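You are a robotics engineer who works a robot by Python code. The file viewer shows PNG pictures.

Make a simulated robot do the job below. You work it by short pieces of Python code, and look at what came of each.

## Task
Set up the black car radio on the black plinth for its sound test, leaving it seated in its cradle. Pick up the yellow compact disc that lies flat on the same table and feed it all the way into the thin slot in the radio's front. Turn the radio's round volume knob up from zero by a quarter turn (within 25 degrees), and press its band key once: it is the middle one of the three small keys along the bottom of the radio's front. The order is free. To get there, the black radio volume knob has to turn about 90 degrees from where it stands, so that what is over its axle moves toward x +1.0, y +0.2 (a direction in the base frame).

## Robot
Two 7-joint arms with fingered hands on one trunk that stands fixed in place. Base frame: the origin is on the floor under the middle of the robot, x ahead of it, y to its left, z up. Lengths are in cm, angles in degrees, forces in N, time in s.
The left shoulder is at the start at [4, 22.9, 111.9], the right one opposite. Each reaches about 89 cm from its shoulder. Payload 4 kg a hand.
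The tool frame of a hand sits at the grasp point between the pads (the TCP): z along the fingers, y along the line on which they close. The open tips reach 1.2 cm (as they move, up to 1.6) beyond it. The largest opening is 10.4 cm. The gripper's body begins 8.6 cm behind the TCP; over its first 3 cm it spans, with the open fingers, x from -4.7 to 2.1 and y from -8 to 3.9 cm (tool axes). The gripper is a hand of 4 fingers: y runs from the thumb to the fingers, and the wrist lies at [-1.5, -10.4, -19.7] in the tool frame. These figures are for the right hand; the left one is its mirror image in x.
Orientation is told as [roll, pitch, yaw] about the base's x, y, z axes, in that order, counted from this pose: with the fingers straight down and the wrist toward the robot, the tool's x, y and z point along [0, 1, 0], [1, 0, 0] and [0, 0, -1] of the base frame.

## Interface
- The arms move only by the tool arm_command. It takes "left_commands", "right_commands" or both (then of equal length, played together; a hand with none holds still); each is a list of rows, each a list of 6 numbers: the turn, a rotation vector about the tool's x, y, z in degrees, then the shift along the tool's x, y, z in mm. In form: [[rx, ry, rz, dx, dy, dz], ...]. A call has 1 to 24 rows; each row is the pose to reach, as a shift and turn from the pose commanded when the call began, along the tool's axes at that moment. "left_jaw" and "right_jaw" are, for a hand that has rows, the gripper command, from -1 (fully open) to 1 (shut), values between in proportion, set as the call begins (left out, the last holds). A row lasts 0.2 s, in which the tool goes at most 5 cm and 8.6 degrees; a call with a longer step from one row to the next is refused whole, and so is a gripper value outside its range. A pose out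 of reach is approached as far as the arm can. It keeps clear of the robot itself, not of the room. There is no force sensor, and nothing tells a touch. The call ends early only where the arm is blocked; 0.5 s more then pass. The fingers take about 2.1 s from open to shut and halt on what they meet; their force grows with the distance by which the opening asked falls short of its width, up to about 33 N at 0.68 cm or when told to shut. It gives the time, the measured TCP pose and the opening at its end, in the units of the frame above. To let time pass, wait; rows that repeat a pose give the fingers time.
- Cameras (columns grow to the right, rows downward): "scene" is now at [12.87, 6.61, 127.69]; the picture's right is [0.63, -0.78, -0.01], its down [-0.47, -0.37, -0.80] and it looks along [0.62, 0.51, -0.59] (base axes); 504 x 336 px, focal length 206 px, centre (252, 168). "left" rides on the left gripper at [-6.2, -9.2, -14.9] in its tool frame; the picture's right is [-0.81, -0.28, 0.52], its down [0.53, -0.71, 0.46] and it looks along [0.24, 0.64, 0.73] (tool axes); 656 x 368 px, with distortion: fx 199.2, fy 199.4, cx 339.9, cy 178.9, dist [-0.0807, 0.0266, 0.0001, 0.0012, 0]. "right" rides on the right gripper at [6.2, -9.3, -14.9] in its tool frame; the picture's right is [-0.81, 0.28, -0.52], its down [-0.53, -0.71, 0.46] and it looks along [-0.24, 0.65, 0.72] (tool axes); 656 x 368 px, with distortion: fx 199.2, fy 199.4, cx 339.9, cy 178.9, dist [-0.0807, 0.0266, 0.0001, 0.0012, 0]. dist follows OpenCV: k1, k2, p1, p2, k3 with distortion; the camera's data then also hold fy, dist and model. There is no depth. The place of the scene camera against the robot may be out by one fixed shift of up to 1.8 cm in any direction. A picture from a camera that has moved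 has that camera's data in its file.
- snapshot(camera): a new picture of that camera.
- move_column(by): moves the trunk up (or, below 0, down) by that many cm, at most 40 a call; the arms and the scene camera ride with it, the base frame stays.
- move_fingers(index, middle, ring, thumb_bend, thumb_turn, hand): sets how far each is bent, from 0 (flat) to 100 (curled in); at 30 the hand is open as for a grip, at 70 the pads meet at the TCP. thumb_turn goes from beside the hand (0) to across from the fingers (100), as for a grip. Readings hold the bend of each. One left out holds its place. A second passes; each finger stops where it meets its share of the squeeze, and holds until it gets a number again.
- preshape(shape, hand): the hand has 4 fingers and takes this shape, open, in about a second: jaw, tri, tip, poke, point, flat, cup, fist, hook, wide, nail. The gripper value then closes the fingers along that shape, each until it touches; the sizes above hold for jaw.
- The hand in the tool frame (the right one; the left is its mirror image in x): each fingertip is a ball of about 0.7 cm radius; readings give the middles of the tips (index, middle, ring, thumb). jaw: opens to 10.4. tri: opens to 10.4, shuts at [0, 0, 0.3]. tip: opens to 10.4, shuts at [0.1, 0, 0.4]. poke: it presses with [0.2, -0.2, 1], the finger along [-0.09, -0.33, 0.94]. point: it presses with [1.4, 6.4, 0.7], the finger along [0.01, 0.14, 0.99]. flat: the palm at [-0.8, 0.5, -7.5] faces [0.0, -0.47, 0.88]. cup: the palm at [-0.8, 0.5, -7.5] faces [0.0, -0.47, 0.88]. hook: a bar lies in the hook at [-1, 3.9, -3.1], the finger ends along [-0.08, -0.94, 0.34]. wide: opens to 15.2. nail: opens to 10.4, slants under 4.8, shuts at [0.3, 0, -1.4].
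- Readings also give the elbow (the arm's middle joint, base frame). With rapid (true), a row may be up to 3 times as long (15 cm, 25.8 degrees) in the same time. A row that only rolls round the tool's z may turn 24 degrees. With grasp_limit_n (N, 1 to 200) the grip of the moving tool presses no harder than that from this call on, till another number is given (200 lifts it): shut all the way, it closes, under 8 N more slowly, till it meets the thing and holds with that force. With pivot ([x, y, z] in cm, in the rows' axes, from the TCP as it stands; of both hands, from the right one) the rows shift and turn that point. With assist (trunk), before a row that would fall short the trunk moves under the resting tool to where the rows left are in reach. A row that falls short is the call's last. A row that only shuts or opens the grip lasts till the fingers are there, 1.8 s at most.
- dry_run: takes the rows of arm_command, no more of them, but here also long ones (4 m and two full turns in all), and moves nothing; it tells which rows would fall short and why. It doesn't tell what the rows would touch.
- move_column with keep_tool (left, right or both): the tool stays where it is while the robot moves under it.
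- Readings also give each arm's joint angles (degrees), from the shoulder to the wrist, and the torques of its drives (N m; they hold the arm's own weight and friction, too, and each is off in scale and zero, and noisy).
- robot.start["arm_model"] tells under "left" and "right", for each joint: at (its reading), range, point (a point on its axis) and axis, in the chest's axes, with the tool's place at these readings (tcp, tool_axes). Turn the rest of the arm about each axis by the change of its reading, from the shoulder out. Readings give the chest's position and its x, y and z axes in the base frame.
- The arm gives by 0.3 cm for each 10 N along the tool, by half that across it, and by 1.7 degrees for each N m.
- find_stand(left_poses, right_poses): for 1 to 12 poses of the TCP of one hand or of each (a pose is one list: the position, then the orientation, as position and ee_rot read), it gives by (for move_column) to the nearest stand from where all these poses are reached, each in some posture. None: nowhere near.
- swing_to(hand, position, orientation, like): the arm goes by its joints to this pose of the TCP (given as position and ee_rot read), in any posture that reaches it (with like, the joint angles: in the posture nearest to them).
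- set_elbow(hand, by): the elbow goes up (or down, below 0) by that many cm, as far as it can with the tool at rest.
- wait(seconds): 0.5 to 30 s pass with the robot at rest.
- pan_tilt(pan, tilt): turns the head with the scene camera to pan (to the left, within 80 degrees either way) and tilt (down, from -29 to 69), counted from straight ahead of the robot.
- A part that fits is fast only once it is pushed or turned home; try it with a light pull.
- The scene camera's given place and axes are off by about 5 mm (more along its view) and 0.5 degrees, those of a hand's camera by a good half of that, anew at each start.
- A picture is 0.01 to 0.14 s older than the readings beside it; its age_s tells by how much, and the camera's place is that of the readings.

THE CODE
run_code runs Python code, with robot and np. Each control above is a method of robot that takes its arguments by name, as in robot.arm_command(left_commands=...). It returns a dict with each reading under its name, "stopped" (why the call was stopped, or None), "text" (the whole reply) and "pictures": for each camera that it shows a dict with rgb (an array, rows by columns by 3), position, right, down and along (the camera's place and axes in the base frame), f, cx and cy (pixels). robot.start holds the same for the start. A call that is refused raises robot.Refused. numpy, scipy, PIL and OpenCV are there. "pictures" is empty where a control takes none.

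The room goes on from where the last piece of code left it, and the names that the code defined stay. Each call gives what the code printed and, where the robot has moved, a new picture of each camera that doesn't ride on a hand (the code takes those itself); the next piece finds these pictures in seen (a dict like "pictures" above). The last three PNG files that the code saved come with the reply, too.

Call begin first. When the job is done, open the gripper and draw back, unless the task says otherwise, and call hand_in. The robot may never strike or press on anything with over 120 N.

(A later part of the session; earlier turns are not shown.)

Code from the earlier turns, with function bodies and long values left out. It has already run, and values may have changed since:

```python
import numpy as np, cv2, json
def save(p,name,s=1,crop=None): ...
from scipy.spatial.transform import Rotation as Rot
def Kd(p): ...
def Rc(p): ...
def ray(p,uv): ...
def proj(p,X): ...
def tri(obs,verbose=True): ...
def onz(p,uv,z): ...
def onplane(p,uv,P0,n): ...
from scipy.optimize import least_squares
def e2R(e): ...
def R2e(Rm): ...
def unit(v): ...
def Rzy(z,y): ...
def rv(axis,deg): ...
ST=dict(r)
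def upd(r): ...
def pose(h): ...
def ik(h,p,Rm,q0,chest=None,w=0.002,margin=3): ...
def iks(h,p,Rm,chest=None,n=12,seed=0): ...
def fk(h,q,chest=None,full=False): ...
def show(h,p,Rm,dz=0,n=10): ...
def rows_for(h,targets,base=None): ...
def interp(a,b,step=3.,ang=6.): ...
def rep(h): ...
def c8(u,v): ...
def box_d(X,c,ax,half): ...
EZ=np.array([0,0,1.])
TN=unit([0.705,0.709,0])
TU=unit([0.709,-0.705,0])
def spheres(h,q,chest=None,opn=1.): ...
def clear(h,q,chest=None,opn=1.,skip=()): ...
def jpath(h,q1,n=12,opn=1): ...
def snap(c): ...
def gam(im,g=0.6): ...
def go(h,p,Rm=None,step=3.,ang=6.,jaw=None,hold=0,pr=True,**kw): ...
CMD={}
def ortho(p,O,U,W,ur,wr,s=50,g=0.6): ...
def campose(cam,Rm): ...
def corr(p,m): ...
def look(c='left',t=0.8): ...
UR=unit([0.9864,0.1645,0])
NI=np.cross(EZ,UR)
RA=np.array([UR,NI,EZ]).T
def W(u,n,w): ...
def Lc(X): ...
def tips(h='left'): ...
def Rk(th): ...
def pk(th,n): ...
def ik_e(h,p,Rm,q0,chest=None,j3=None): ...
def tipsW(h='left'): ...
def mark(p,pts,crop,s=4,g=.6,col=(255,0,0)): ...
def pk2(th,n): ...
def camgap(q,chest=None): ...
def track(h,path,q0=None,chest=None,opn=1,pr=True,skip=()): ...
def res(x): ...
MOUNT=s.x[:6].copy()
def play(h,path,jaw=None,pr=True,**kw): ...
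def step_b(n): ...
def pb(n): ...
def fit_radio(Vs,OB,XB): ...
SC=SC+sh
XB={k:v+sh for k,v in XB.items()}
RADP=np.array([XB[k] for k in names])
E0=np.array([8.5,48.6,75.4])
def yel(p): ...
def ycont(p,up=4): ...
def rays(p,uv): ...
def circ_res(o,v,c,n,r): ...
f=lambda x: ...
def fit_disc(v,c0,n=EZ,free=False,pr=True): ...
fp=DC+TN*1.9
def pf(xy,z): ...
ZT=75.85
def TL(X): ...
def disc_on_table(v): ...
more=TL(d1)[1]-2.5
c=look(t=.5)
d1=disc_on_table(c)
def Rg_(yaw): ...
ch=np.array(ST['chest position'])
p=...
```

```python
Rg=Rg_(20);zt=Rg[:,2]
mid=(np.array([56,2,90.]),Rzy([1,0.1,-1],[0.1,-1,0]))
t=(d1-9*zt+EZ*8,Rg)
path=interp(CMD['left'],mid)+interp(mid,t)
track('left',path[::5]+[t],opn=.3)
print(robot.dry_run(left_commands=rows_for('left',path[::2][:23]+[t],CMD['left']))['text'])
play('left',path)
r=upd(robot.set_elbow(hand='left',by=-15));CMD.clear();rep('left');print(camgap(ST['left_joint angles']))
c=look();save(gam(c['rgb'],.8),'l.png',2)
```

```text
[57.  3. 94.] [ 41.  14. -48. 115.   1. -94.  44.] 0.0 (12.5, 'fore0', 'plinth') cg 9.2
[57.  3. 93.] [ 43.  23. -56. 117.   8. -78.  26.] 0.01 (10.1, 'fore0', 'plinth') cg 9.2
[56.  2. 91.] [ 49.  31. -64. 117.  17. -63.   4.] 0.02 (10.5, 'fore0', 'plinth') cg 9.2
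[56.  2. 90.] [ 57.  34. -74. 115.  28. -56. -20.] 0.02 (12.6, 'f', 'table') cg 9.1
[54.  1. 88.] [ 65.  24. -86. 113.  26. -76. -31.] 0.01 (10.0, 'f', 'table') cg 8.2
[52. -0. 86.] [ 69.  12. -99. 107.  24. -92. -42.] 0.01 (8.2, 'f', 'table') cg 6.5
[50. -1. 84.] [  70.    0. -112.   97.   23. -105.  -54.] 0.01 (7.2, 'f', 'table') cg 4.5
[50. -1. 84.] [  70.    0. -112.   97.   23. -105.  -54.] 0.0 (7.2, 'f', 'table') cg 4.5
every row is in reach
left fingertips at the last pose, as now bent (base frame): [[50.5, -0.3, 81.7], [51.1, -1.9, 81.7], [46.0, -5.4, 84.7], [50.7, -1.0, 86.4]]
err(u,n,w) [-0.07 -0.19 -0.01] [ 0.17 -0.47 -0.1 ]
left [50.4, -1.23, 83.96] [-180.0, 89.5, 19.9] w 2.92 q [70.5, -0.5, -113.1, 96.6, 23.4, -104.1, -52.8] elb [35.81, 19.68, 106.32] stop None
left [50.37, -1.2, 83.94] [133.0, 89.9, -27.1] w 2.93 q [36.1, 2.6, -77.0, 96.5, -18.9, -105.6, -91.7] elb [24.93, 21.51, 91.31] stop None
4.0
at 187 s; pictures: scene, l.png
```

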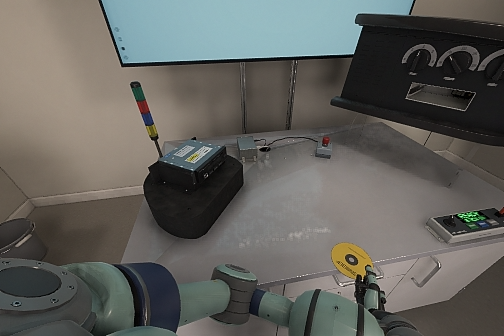

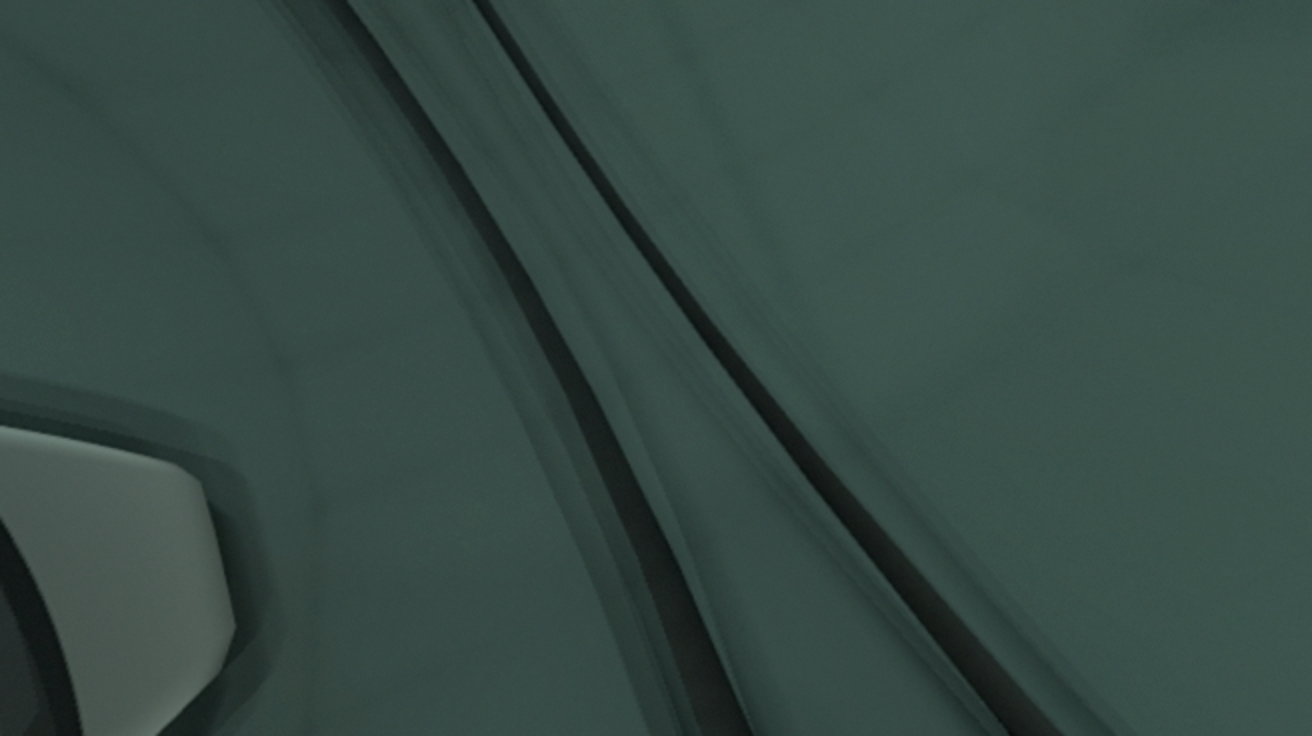

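```python
r=upd(robot.set_elbow(hand='left',by=-6));CMD.clear();rep('left');print(camgap(ST['left_joint angles']))
Rg=Rg_(18);zt=Rg[:,2]
go('left',d1-10*zt+EZ*4,Rg,pr=False)
go('left',d1-10*zt,Rg,step=1.5);print(camgap(ST['left_joint angles']))
c=look();save(gam(c['rgb'],.8),'l.png',2)
```

```text
left [50.37, -1.23, 83.94] [135.0, 89.7, -25.1] w 2.93 q [21.9, -2.7, -62.2, 96.5, -35.4, -98.0, -106.5] elb [17.99, 18.55, 87.59] stop None
5.7
err(u,n,w) [-0.03  0.14  0.02] [ 0.  -0.1  0.5]
left [49.33, -0.91, 75.99] [162.9, 89.9, 1.4] w 2.93 q [20.2, 0.4, -67.3, 87.3, -34.8, -89.4, -96.1] elb [16.68, 20.5, 86.88] stop None
6.0
at 191 s; pictures: scene, l.png
```

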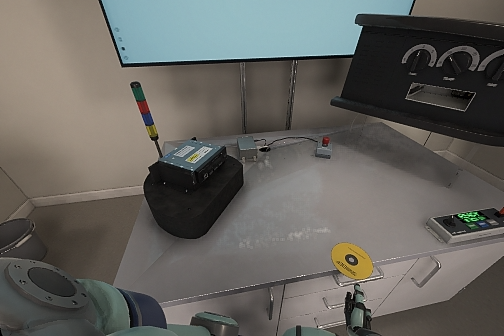

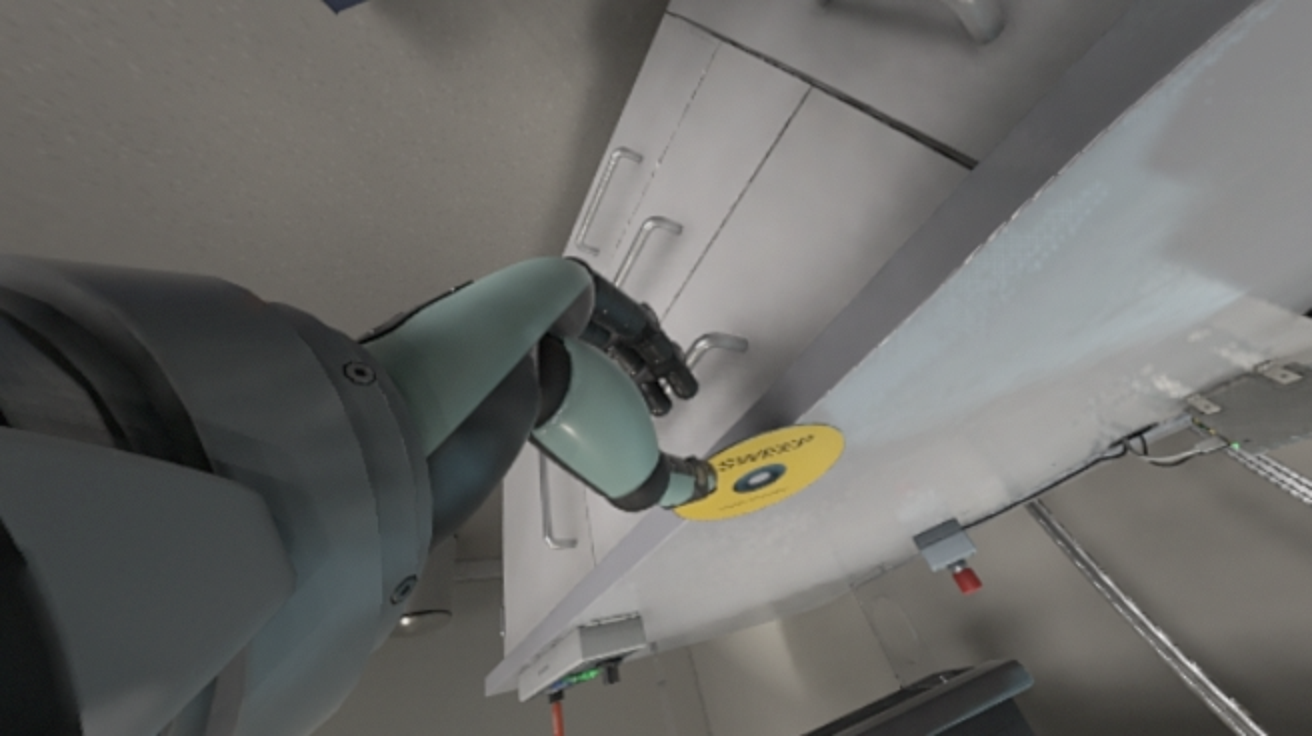

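```python
o,vv=rays(corr(c,MOUNT),ycont(c))
s1=least_squares(lambda x:circ_res(o,vv,np.array([d1[0],d1[1],x[0]]),EZ,x[1]),[76,5.9],loss='cauchy',f_scale=.3);print('z,r at fixed xy',s1.x,np.mean(np.abs(s1.fun)<.6))
s1=least_squares(lambda x:circ_res(o,vv,x,EZ,5.93),d1,loss='cauchy',f_scale=.3);print('free',s1.x,np.mean(np.abs(s1.fun)<.6))
d2=s1.x.copy()
go('left',np.r_[d1[:2],75.92]-6.5*zt,Rg,step=1)
c2=look()
RS=[rays(corr(v,MOUNT),ycont(v)) for v in(c,c2)]
s1=least_squares(lambda x:np.concatenate([circ_res(o,v,x[:3],EZ,x[3]) for o,v in RS]),np.r_[d1,5.93],loss='cauchy',f_scale=.3);print('both',s1.x,np.mean(np.abs(s1.fun)<.6))
print(tipsW(),TL(tipsW()))
th=np.radians(np.arange(0,360,15));ring=np.c_[np.cos(th),np.sin(th),0*th]
save(mark(corr(c2,MOUNT),np.vstack([d1+5.93*ring,tipsW()]),(280,140,460,290),s=6,g=.8),'l.png')
```

```text
z,r at fixed xy [76.19  5.92] 0.6482412060301508
free [58.84  1.97 76.2 ] 0.7336683417085427
err(u,n,w) [0.01 0.15 0.01] [-0.03 -0.1   0.3 ]
left [52.69, 0.19, 75.93] [145.2, 89.9, -16.5] w 2.93 q [23.0, 0.9, -64.9, 84.3, -32.1, -86.0, -97.0] elb [18.6, 20.88, 87.67] stop None
both [57.72  1.96 76.62  5.67] 0.4444444444444444
[[52.89  1.05 73.67]
 [53.3  -0.55 73.67]
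 [48.13 -3.91 76.62]
 [53.    0.36 78.27]] [[65.   -2.42 73.67]
 [66.43 -3.26 73.67]
 [65.13 -9.29 76.62]
 [65.58 -2.83 78.27]]
at 193 s; pictures: scene, l.png
```

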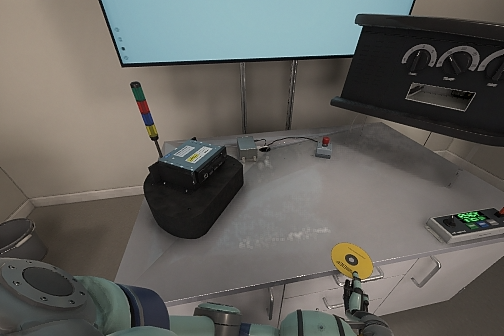

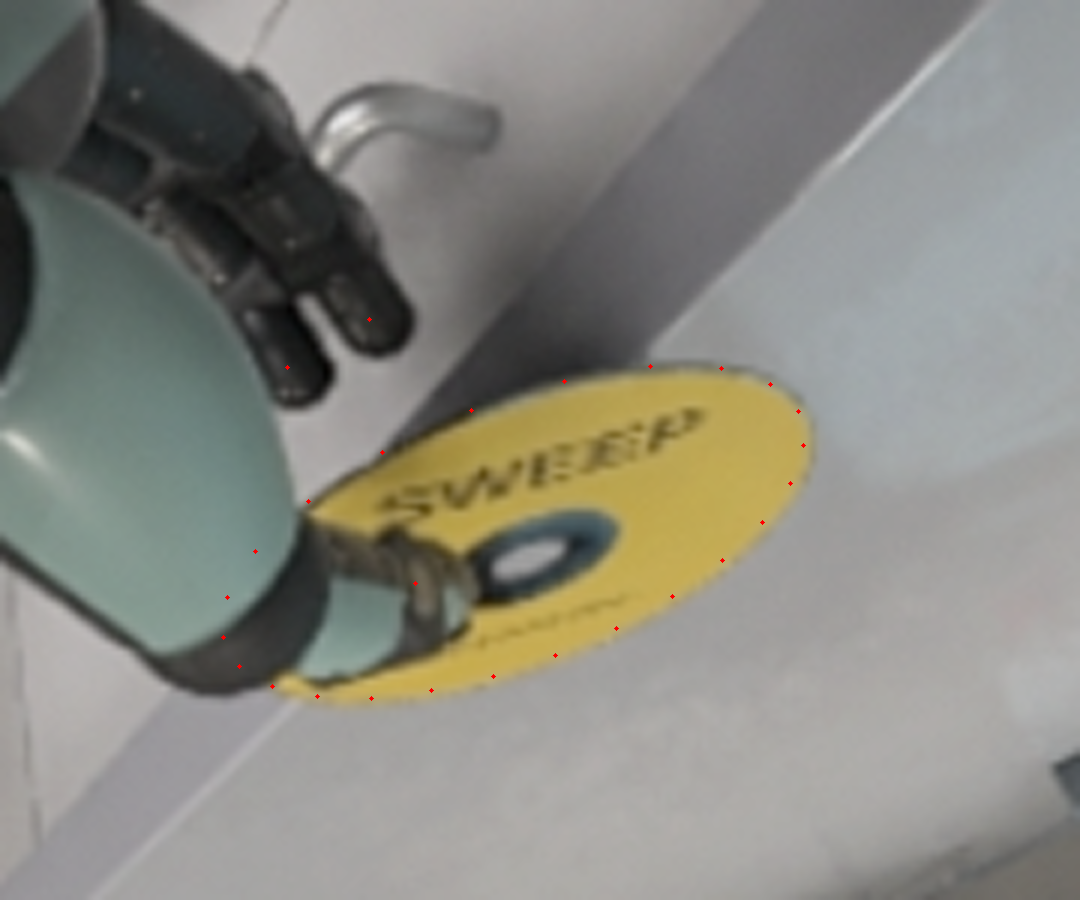

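```python
pg=np.r_[d1[:2],76.1]-4.7*zt
go('left',pg,Rg,step=.6,pr=False);print(TL(tipsW()))
go('left',pg,Rg,jaw=0.8,hold=5,pr=False,grasp_limit_n=20);print(tips(),ST['left_width'])
go('left',pg,Rg,jaw=1,hold=6);print(tips(),ST['left_joint torques'])
c3=look()
save(mark(corr(c3,MOUNT),np.vstack([d1+[0,0,.2]+5.93*ring,tipsW()]),(280,140,460,290),s=6,g=.8),'l.png')
```

```text
[[65.97 -0.77 73.81]
 [67.39 -1.61 73.81]
 [66.08 -7.64 76.75]
 [66.54 -1.18 78.41]]
[[-0.85  1.19  0.35]
 [ 0.87  1.14  0.42]
 [ 2.48 -0.69 -5.6 ]
 [ 0.   -1.3   0.3 ]] 0.96
err(u,n,w) [ 0.11  0.09 -0.01] [ 0.  -0.   0.2]
left [54.51, 0.7, 76.09] [-159.4, 90.0, 38.8] w 0.03 q [24.6, 1.0, -63.8, 82.8, -30.8, -84.5, -97.7] elb [19.68, 20.87, 88.18] stop None
[[-0.69  0.59  0.3 ]
 [ 0.95  0.6   0.34]
 [ 2.47 -0.46 -6.28]
 [-0.05 -0.45  0.26]] [12.25, -6.64, 3.25, 6.7, -0.62, 0.07, 0.04]
at 199 s; pictures: scene, l.png
```

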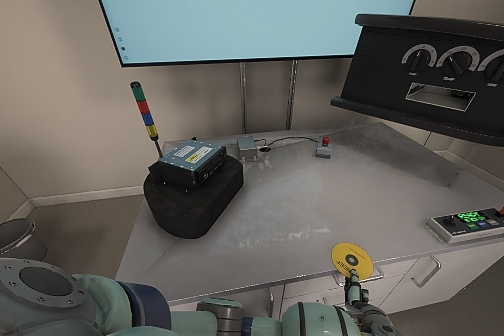

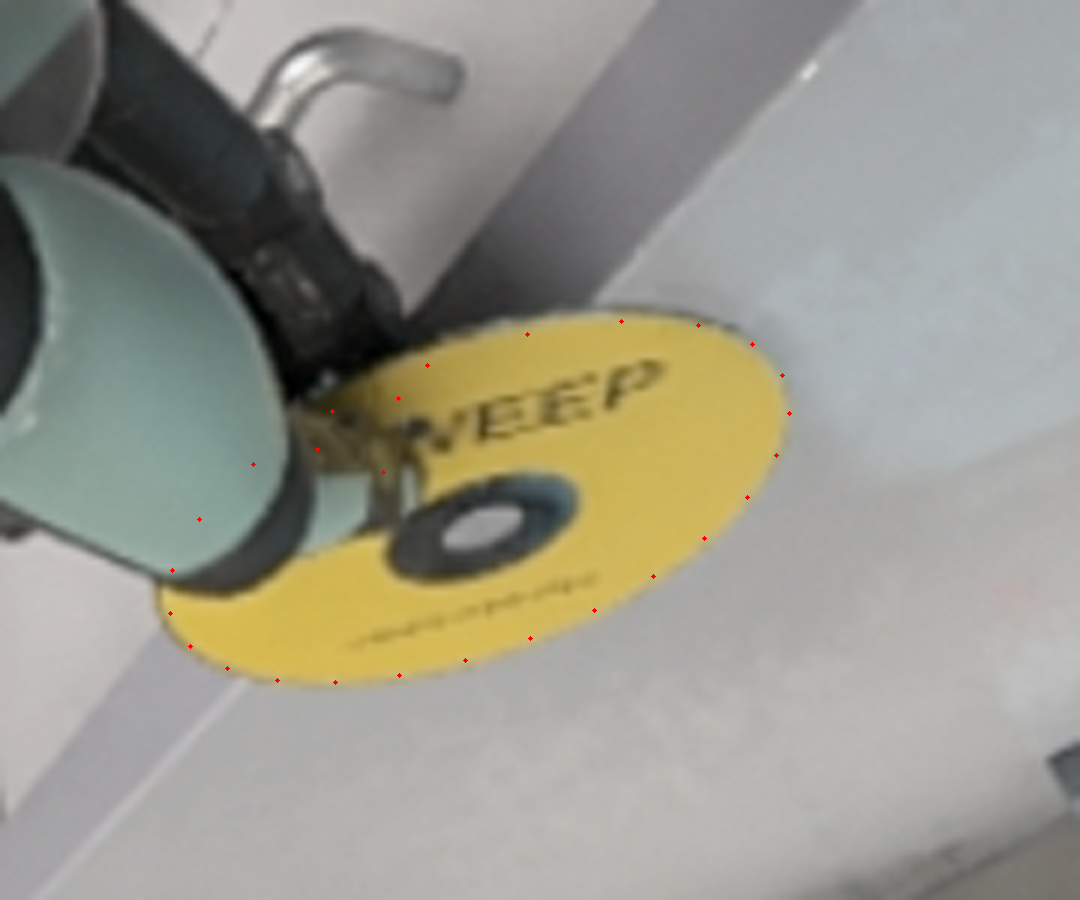

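```python
def edge_pts(p,c,n,r,angs,half=3.0):
    # subpixel yellow edge along image normals of predicted circle
    y=yel(p).astype(np.float32);e1=unit(np.cross(n,[.3,.2,.9] if abs(n[2])<.5 else [0,1.,0]));e2=np.cross(n,e1)
    Xs=c+r*(np.cos(angs)[:,None]*e1+np.sin(angs)[:,None]*e2);uv=proj(p,Xs)
    uv2=proj(p,c+r*(np.cos(angs+.01)[:,None]*e1+np.sin(angs+.01)[:,None]*e2));t=uv2-uv;t/=np.linalg.norm(t,axis=1)[:,None]
    nn=np.c_[t[:,1],-t[:,0]];cen=proj(p,c)[0];nn*=np.sign(((uv-cen)*nn).sum(1))[:,None]
    ss=np.arange(-half-1.5,half+1.51,.25);out=[]
    for a_,b_ in zip(uv,nn):
        P_=(a_+ss[:,None]*b_).astype(np.float32);v=cv2.remap(y,P_[None,:,0],P_[None,:,1],cv2.INTER_LINEAR)[0]
        i0,i1=v[:4].mean(),v[-4:].mean()
        if r<3: v=-v;i0,i1=-i0,-i1; ok=(-i1>.5 and -i0<.25)
        else: ok=(i0>.5 and i1<.25)
        if not ok: continue
        k=np.where((v[:-1]>(i0+i1)/2)&(v[1:]<=(i0+i1)/2))[0]
        if len(k)==1:
            k=k[0];fr=(v[k]-(i0+i1)/2)/(v[k]-v[k+1]);out.append(a_+(ss[k]+.25*fr)*b_)
    return np.array(out).reshape(-1,2)
RO,RI=5.93,1.9
def fit_held(p,c,n,draw=None):
    pc=corr(p,MOUNT)
    for half in(7,4,2.5,2):
        eo=edge_pts(pc,c,n,RO,np.radians(np.arange(0,360,2)),half);ei=edge_pts(pc,c,n,RI,np.radians(np.arange(0,360,6)),min(half,3))
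        e1=unit(np.cross(n,[0,1.,0]));e2=np.cross(n,e1)
        def dist(uv,c,n,r):
            if len(uv)==0: return np.zeros(0)
            f=lambda q:(lambda o,v:np.linalg.norm(o+v*(((c-o)@n)/(v@n))[:,None]-c,axis=1)-r)(*q)
            a_,b_,d_=[f(q) for q in uv];return a_/np.hypot(b_-a_,d_-a_)*.1
        pre=lambda e:[rays(pc,e),rays(pc,e+[.1,0]),rays(pc,e+[0,.1])] if len(e) else []
        Ro_,Ri_=pre(eo),pre(ei)
        F=lambda x:np.r_[dist(Ro_,x[:3],unit(n+x[3]*e1+x[4]*e2),RO),dist(Ri_,x[:3],unit(n+x[3]*e1+x[4]*e2),x[5]),(x[5]-RI)*5]
        s=least_squares(F,np.r_[c,0,0,RI],loss='cauchy',f_scale=.3);c=s.x[:3];n=unit(n+s.x[3]*e1+s.x[4]*e2)
    print('fit c',c,'n(deg)',np.degrees(n[:2]),'ri',round(s.x[5],2),'N',len(eo),len(ei),'med',np.median(np.abs(s.fun)).round(2))
    if draw:
        e1=unit(np.cross(n,[0,1.,0]));e2=np.cross(n,e1);rg=np.cos(th)[:,None]*e1+np.sin(th)[:,None]*e2
        save(mark(pc,np.vstack([c+RO*rg,c+s.x[5]*rg[::2]]),(280,140,480,300),s=6,g=.8),draw)
    return c,n
c_,n_=fit_held(c3,d1+[0,0,.1],EZ)
go('left',pg+[0,0,1.5],Rg,step=.5,pr=False)
go('left',pg+[3,4,4],Rg,step=1,pr=False)
c4=look();p,Rm=pose('left')
c_,n_=fit_held(c4,p+4.7*zt,EZ,'l.png')
print('in tool',Rm.T@(c_-p),np.degrees(Rm.T@n_),tips())
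```

```text
fit c [58.73  1.91 76.17] n(deg) [-1.47 -1.21] ri 1.72 N 151 52 med 0.07
fit c [61.84  5.69 80.58] n(deg) [-2.67  1.46] ri 1.81 N 154 53 med 0.09
in tool [ 0.22 -0.19  4.4 ] [ -1.82 -57.22  -2.37] [[-0.89  0.55  0.39]
 [ 0.91  0.55  0.34]
 [ 2.45 -0.41 -6.62]
 [ 0.02 -0.47  0.19]]
at 202 s; pictures: scene, l.png
```

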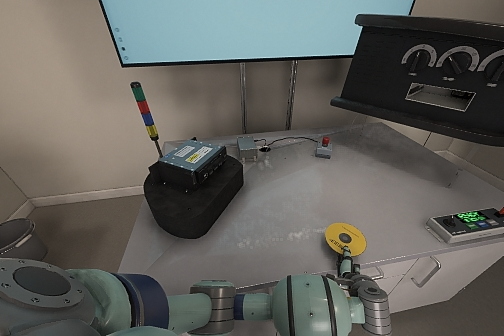

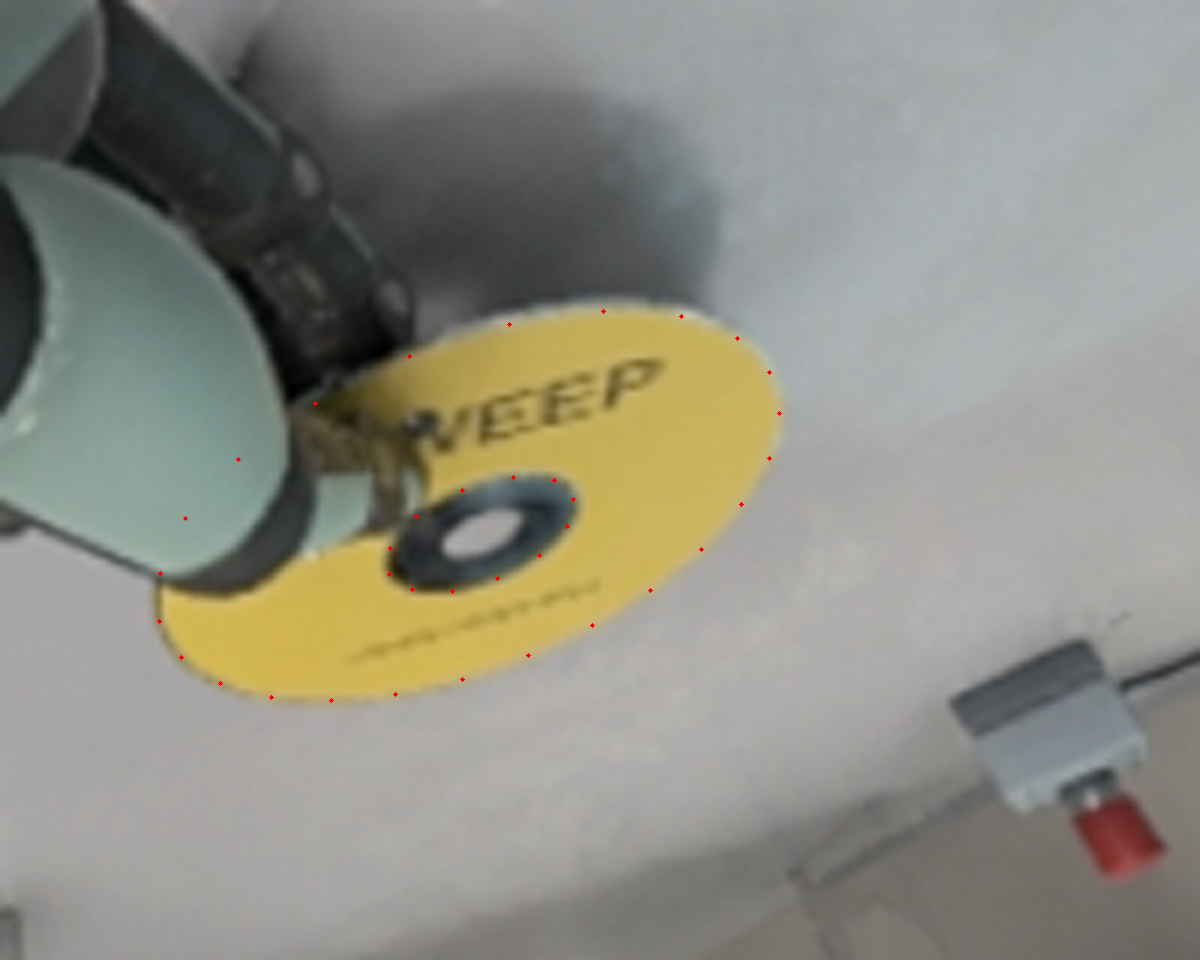

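```python
def yel(p):
    im=p['rgb'].astype(np.float32);y=((im[...,0]+im[...,1])/2-im[...,2]);return y/np.percentile(y[y>50],50)*0.8
c_,n_=fit_held(c4,c_,n_)
def set_grip(c_,n_):
    global GC,GN
    p,Rm=pose('left');GC=Rm.T@(c_-0.06*n_-p);GN=Rm.T@n_;print('in tool',GC,np.degrees(GN[[0,2]]))
set_grip(c_,n_)
def pd(u,n,w,yaw=68,pitch=0,roll=0):
    Rm=Rg_(yaw);nw=Rm@GN;ax=np.cross(nw,EZ);Rm=Rot.from_rotvec(ax/np.linalg.norm(ax)*np.arcsin(np.linalg.norm(ax))).as_matrix()@Rm
    Rm=rv(UR,pitch)@rv(NI,roll)@Rm
    return W(u,n,w)-Rm@GC,Rm
t0=(np.array([58,12,92.]),Rg_(25))
path=interp(CMD['left'],t0,2,4)+interp(t0,pd(0,-11,0),2,4)
track('left',path[::3]+[path[-1],pd(0,-5,0),pd(0,1,0)],opn=.1)
```

```text
fit c [61.89  5.72 80.56] n(deg) [-2.73  1.56] ri 1.87 N 149 53 med 0.07
in tool [ 0.21 -0.11  4.46] [-1.93 -2.4 ]
[57.  6. 82.] [  28.    7.  -59.   93.  -25.  -88. -105.] 0.0 (1.4, 'f1', 'table') cg 6.7
[58.  8. 86.] [  29.    9.  -56.  100.  -23.  -94. -109.] 0.0 (5.9, 'f1', 'table') cg 6.4
[58. 11. 91.] [  31.   11.  -52.  106.  -21. -101. -112.] 0.0 (10.1, 'fore0', 'table') cg 6.1
[58. 16. 92.] [  32.   13.  -48.  108.  -20. -106. -112.] 0.0 (10.2, 'fore0', 'table') cg 5.8
[57. 22. 93.] [  32.   16.  -43.  108.  -20. -110. -111.] 0.0 (10.3, 'fore0', 'table') cg 5.3
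[57. 28. 93.] [  32.   19.  -38.  107.  -20. -113. -110.] 0.0 (10.7, 'fore0', 'table') cg 4.9
[57. 34. 94.] [  33.   21.  -33.  104.  -19. -115. -108.] 0.0 (10.8, 'fore0', 'plinth') cg 4.6
[56. 40. 94.] [  33.   22.  -26.   99.  -21. -115. -109.] 0.01 (10.0, 'f', 'plinth') cg 4.6
[56. 40. 94.] [  33.   22.  -26.   99.  -21. -115. -109.] 0.0 (10.0, 'f', 'plinth') cg 4.6
[55. 46. 94.] [  30.   28.  -20.  101.  -17. -111. -111.] 0.0 (6.2, 'f1', 'plinth') cg 5.1
[54. 52. 94.] [  26.   34.  -14.  101.  -12. -106. -113.] 0.0 (0.8, 'f', 'radio') cg 5.7
at 202 s; pictures: none, as the robot has not moved
```

```python
play('left',path)
r=upd(robot.set_elbow(hand='left',by=-5));CMD.clear();rep('left');print(camgap(ST['left_joint angles']))
go('left',*pd(0,-9,0),step=1);print(camgap(ST['left_joint angles']))
c5=look();p,Rm=pose('left')
c_,n_=fit_held(c5,p+Rm@GC,Rm@GN);print(Lc(c_),np.degrees(n_@RA));set_grip(c_,n_)
save(mark(corr(c5,MOUNT),RADP,(280,120,560,330),s=5,g=.6),'l.png')
```

```text
err(u,n,w) [-0.14  0.05  0.13] [0.15 0.21 0.29]
left [56.31, 39.82, 94.55] [-43.0, 86.8, -154.7] w 0.0 q [34.4, 24.6, -28.4, 99.7, -17.8, -116.5, -106.5] elb [23.9, 36.01, 94.24] stop None
left [56.3, 39.77, 94.53] [-42.2, 86.6, -154.2] w 0.0 q [28.1, 6.4, -8.8, 99.7, -40.9, -106.3, -125.8] elb [22.7, 26.28, 89.99] stop None
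6.6
err(u,n,w) [0.16 0.18 0.14] [-0.05 -0.36  0.11]
left [56.26, 41.97, 94.56] [-34.4, 87.2, -146.3] w 0.0 q [27.6, 8.4, -7.0, 100.2, -38.9, -104.8, -126.1] elb [22.42, 27.45, 89.94] stop None
6.7
fit c [58.19 46.08 94.45] n(deg) [ 0.84 -1.52] ri 1.92 N 146 53 med 0.07
[ 0.23 -8.78  0.12] [ 0.58 -1.64 57.27]
in tool [ 0.27 -0.01  4.6 ] [-0.36 -3.31]
at 210 s; pictures: scene, l.png
```

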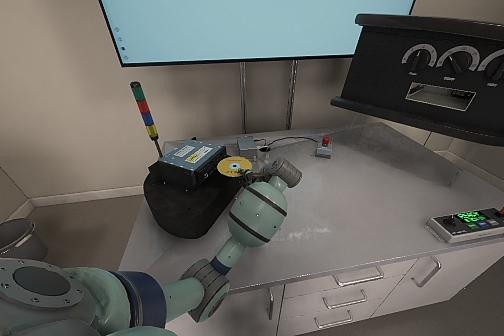

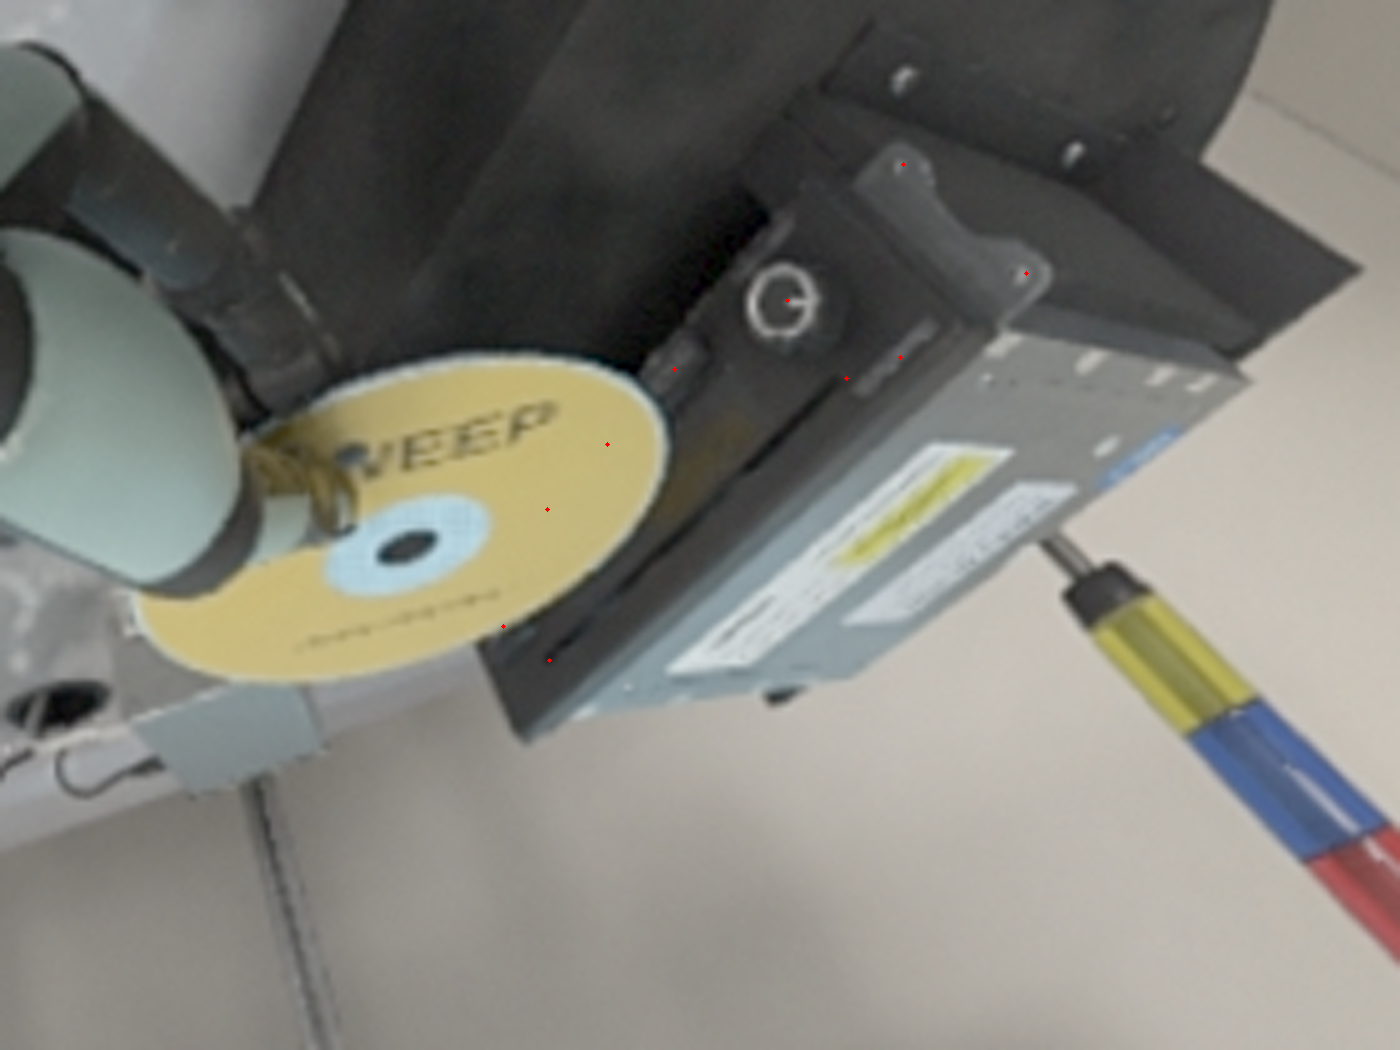

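```python
def fit_held2(p,c,n,pr=True):
    pc=corr(p,MOUNT);st=p['st'];tp=np.array(st['left_fingertips']);pin=np.array(st['left_position'])+e2R(st['left_ee_rot'])@((tp[0]+tp[1])/4+tp[3]/2)
    ro,ri=5.87,1.87
    for half in(5,3,2):
        eo=edge_pts(pc,c,n,ro,np.radians(np.arange(0,360,2)),half);ei=edge_pts(pc,c,n,ri,np.radians(np.arange(0,360,6)),min(half,3))
        e1=unit(np.cross(n,[0,1.,0]));e2=np.cross(n,e1)
        def dist(uv,c,n,r):
            if len(uv)==0: return np.zeros(0)
            f=lambda q:(lambda o,v:np.linalg.norm(o+v*(((c-o)@n)/(v@n))[:,None]-c,axis=1)-r)(*q)
            a_,b_,d_=[f(q) for q in uv];return a_/np.hypot(b_-a_,d_-a_)*.1
        pre=lambda e:[rays(pc,e),rays(pc,e+[.1,0]),rays(pc,e+[0,.1])] if len(e) else []
        Ro_,Ri_=pre(eo),pre(ei)
        def F(x):
            nn=unit(n+x[3]*e1+x[4]*e2)
            return np.r_[dist(Ro_,x[:3],nn,x[5])+x[7],dist(Ri_,x[:3],nn,x[6])-x[7],((x[:3]-pin)@nn-0.06)*8,(x[6]-1.87)*1,x[7]*.5]
        s=least_squares(F,np.r_[c,0,0,ro,ri,0],loss='cauchy',f_scale=.3);c=s.x[:3];n=unit(n+s.x[3]*e1+s.x[4]*e2);ro,ri=s.x[5:7]
    if pr: print('c(unw)',Lc(c),'tilt u,n',np.degrees(n@RA)[:2],'r,bias',s.x[5:],'N',len(eo),len(ei),'med',np.median(np.abs(s.fun)).round(2))
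    return c,n
for v in(c3,c4,c5):
    p=np.array(v['st']['left_position']);Rm=e2R(v['st']['left_ee_rot'])
    c_,n_=fit_held2(v,p+Rm@GC,Rm@GN);print('   tool',Rm.T@(c_-p),np.degrees(Rm.T@n_)[[0,2]])
```

```text
c(unw) [ -6.52 -52.42 -18.15] tilt u,n [-1.48 -0.86] r,bias [ 5.87  1.89 -0.21] N 147 52 med 0.05
   tool [ 0.16 -0.11  4.36] [ 0.66 -1.68]
c(unw) [ -2.8  -49.2  -13.75] tilt u,n [-2.36  1.98] r,bias [ 5.9   1.89 -0.12] N 149 53 med 0.08
   tool [ 0.19 -0.19  4.41] [-1.91 -2.33]
c(unw) [-0.11 -9.08  0.36] tilt u,n [ 0.59 -1.63] r,bias [ 5.79  1.88 -0.02] N 146 53 med 0.07
   tool [ 0.13 -0.28  4.15] [-0.35 -3.3 ]
at 210 s; pictures: none, as the robot has not moved
```

```python
GC=np.array([0.2,-0.12,4.38]);GN=unit([np.radians(-0.9),-1,np.radians(-3.0)])
go('left',*pd(0,-6.9,0),step=.7,hold=1)
c6=look();p,Rm=pose('left');print('nominal',Lc(p+Rm@GC))
c_,n_=fit_held2(c6,p+Rm@GC,Rm@GN);print('   tool',Rm.T@(c_-p),np.degrees(Rm.T@n_)[[0,2]])
c_,n_=fit_held(c6,p+Rm@GC,Rm@GN);print(Lc(c_))
pc=corr(c6,MOUNT)
save(ortho(pc,SC,UR,EZ,(-10,10),(-5,2),s=60),'o1.png')
im=ortho(pc,SC+0.06*EZ,UR,NI,(-8,8),(-14,2),s=60,g=.7);cc_=Lc(p+Rm@GC)
for r_ in(6,.75): cv2.circle(im,(int((cc_[0]+8)*60),int((2-cc_[1])*60)),int(r_*60),(255,0,0),1)
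save(im,'o2.png')
```

```text
err(u,n,w) [0.15 0.06 0.03] [0.04 0.16 0.2 ]
left [55.96, 44.0, 94.48] [-19.5, 86.8, -131.3] w 0.0 q [26.9, 10.1, -4.7, 101.0, -36.5, -103.8, -127.1] elb [22.12, 28.81, 89.95] stop None
nominal [ 0.13 -6.84  0.06]
c(unw) [-0.16 -6.94  0.26] tilt u,n [ 0.31 -1.04] r,bias [ 5.81  1.88 -0.01] N 146 53 med 0.08
   tool [ 0.01 -0.31  4.14] [-0.25 -3.64]
fit c [57.77 48.16 94.38] n(deg) [ 0.48 -0.98] ri 1.92 N 146 53 med 0.08
[ 0.16 -6.67  0.04]
at 212 s; pictures: scene, o1.png, o2.png
```

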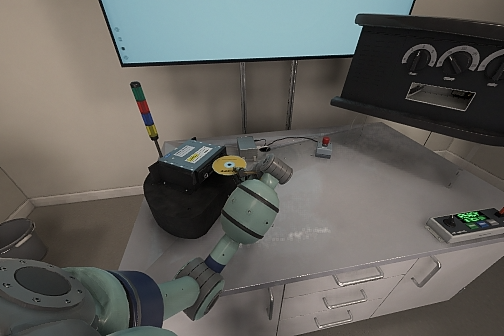

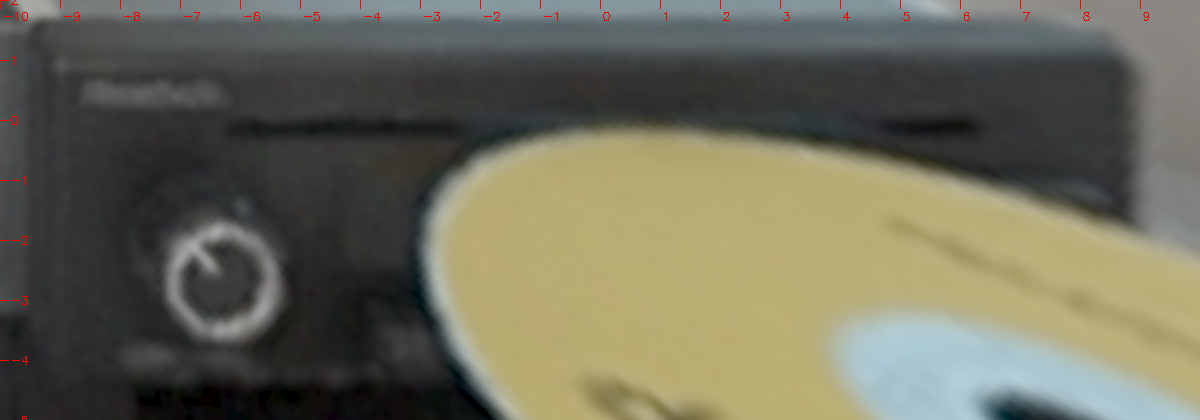

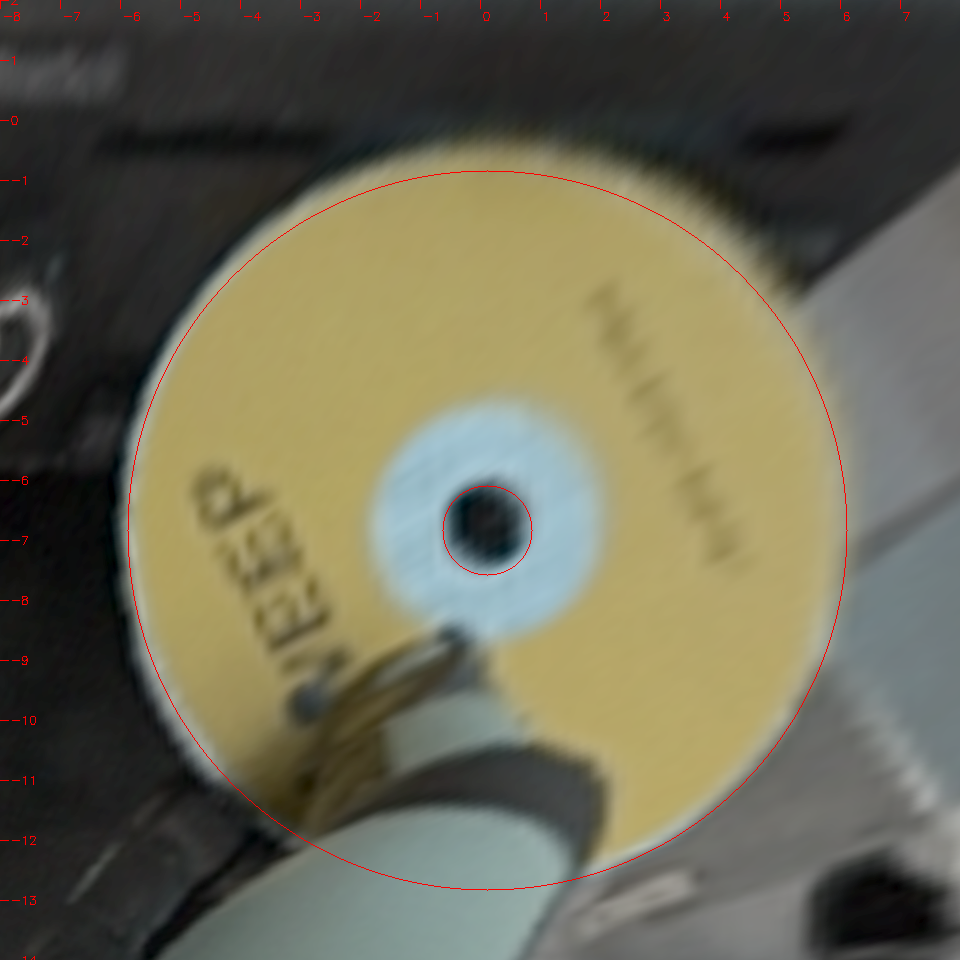

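```python
GC=np.array([0.08,-0.2,4.22]);GN=unit([np.radians(-0.3),-1,np.radians(-3.4)])
def shot(name='o1.png'):
    v=look(t=.6);p,Rm=pose('left');print('nominal',Lc(p+Rm@GC),'tips',tips()[[0,1,3]].tolist(),ST['left_joint torques'])
    pc=corr(v,MOUNT);im=ortho(pc,SC,UR,EZ,(-10,10),(-4,1.5),s=60)
    for k in('sl','sr','logo'):
        l=Lc(XB[k]);cv2.circle(im,(int((l[0]+10)*60),int((1.5-l[2])*60)),2,(255,0,0),-1)
    return v,im
go('left',*pd(-0.05,-6.45,-0.1),step=.4,hold=1)
c7,im=shot();p,Rm=pose('left');c_,n_=fit_held2(c7,p+Rm@GC,Rm@GN)
save(im,'o1.png')
sc=snap('scene');save(mark(sc,[],(190,140,270,195),s=12,g=.6),'s.png')
```

```text
err(u,n,w) [0.2  0.02 0.02] [ 0.43 -0.29  0.3 ]
left [56.06, 44.5, 94.3] [-3.8, 87.1, -115.5] w 0.0 q [26.7, 10.4, -4.0, 100.9, -35.8, -102.8, -126.6] elb [21.76, 29.0, 90.16] stop None
nominal [ 0.13 -6.44 -0.08] tips [[-0.93, 0.49, 0.29], [0.95, 0.45, 0.41], [0.02, -0.47, 0.19]] [15.87, 2.65, 1.69, 6.78, -0.62, 0.4, 0.0]
c(unw) [-0.09 -6.48  0.03] tilt u,n [-0.27 -0.58] r,bias [ 5.75  1.88 -0.06] N 146 53 med 0.07
at 213 s; pictures: scene, o1.png, s.png
```

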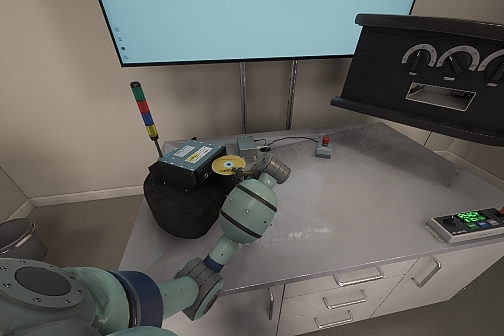

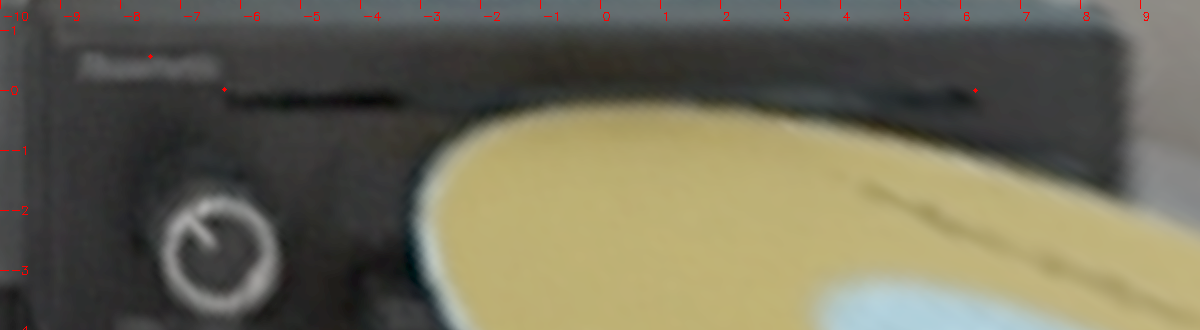

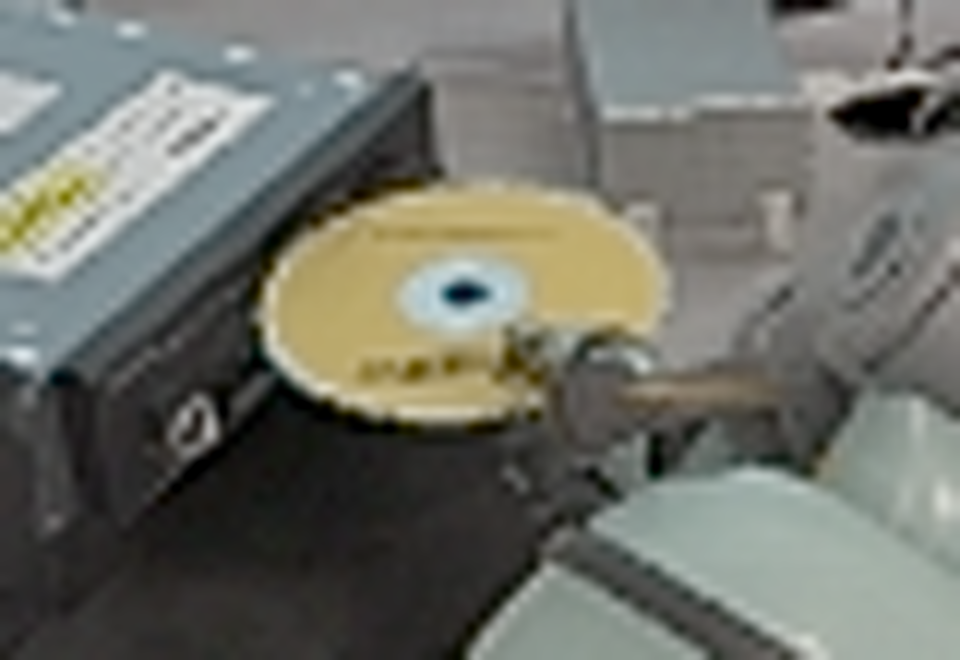

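```python
ims=[]
for n in(-6.15,-5.75):
    go('left',*pd(-0.08,n,-0.24),step=.3,hold=1,pr=False);v,im=shot();ims.append(im)
    p,Rm=pose('left');c_,n_=fit_held2(v,p+Rm@GC,Rm@GN);print('   tool',Rm.T@(c_-p),np.degrees(Rm.T@n_)[[0,2]])
save(np.vstack(ims),'o1.png')
```

```text
nominal [ 0.05 -6.06 -0.18] tips [[-0.93, 0.49, 0.29], [1.25, 0.5, 0.3], [0.02, -0.47, 0.19]] [16.24, 2.44, 1.66, 6.87, -0.57, 0.39, 0.02]
c(unw) [ 0.2  -6.33 -0.09] tilt u,n [-1.48  0.51] r,bias [ 5.78  1.88 -0.06] N 148 53 med 0.07
   tool [ 0.35 -0.28  4.07] [-1.73 -3.32]
nominal [-0.02 -5.95 -0.2 ] tips [[-0.71, 0.56, 0.31], [0.88, 0.53, 0.37], [0.13, -0.53, 0.27]] [15.79, 4.99, 3.24, 6.41, -1.16, 0.48, 0.02]
c(unw) [ 0.24 -5.91 -0.12] tilt u,n [ 0.12 -0.45] r,bias [ 5.82  1.9  -0.04] N 148 52 med 0.08
   tool [ 0.29 -0.3   4.38] [ 0.16 -3.41]
at 216 s; pictures: scene, o1.png
```

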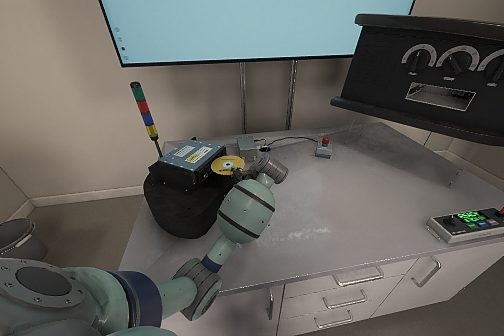

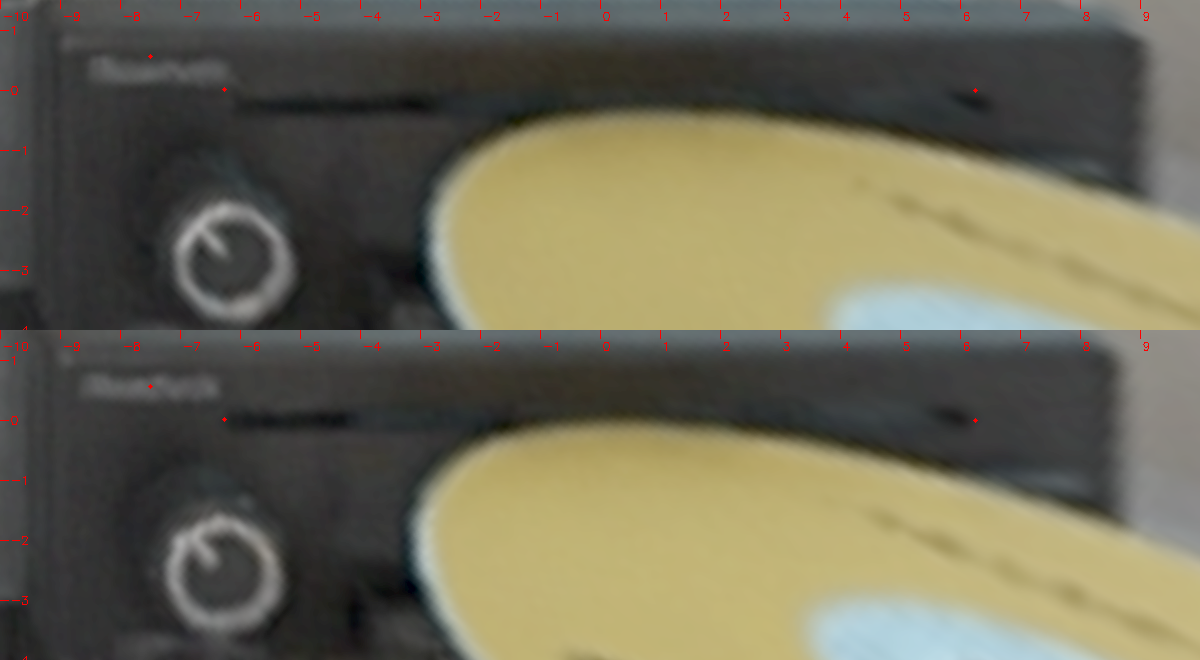

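```python
ims=[]
go('left',*pd(-0.15,-6.3,-0.24),step=.3,hold=1,pr=False)
go('left',*pd(-0.15,-6.3,-0.05),step=.3,hold=1,pr=False)
for n in(-6.1,-5.75):
    go('left',*pd(-0.15,n,-0.05),step=.3,hold=1,pr=False);v,im=shot();ims.append(im)
    p,Rm=pose('left');c_,n_=fit_held2(v,p+Rm@GC,Rm@GN);print('   tool',Rm.T@(c_-p),np.degrees(Rm.T@n_)[[0,2]])
save(np.vstack(ims),'o1.png')
```

```text
nominal [ 0.04 -5.97 -0.08] tips [[-0.71, 0.56, 0.31], [0.76, 0.57, 0.19], [0.13, -0.53, 0.27]] [15.85, 2.48, 1.69, 6.62, -0.58, 0.43, 0.03]
c(unw) [ 0.18 -5.99 -0.  ] tilt u,n [ 0.01 -0.37] r,bias [ 5.83  1.89 -0.02] N 147 53 med 0.08
   tool [ 0.21 -0.27  4.28] [ 0.   -3.31]
nominal [-0.04 -5.68 -0.03] tips [[-0.91, 0.58, 0.39], [0.58, 0.43, 0.28], [0.03, -0.52, 0.29]] [15.83, 2.81, 1.78, 6.63, -0.59, 0.41, 0.0]
c(unw) [-0.08 -5.7   0.06] tilt u,n [-0.66  0.15] r,bias [ 5.82  1.89 -0.03] N 147 53 med 0.07
   tool [ 0.06 -0.29  4.18] [-0.85 -3.2 ]
at 220 s; pictures: scene, o1.png
```

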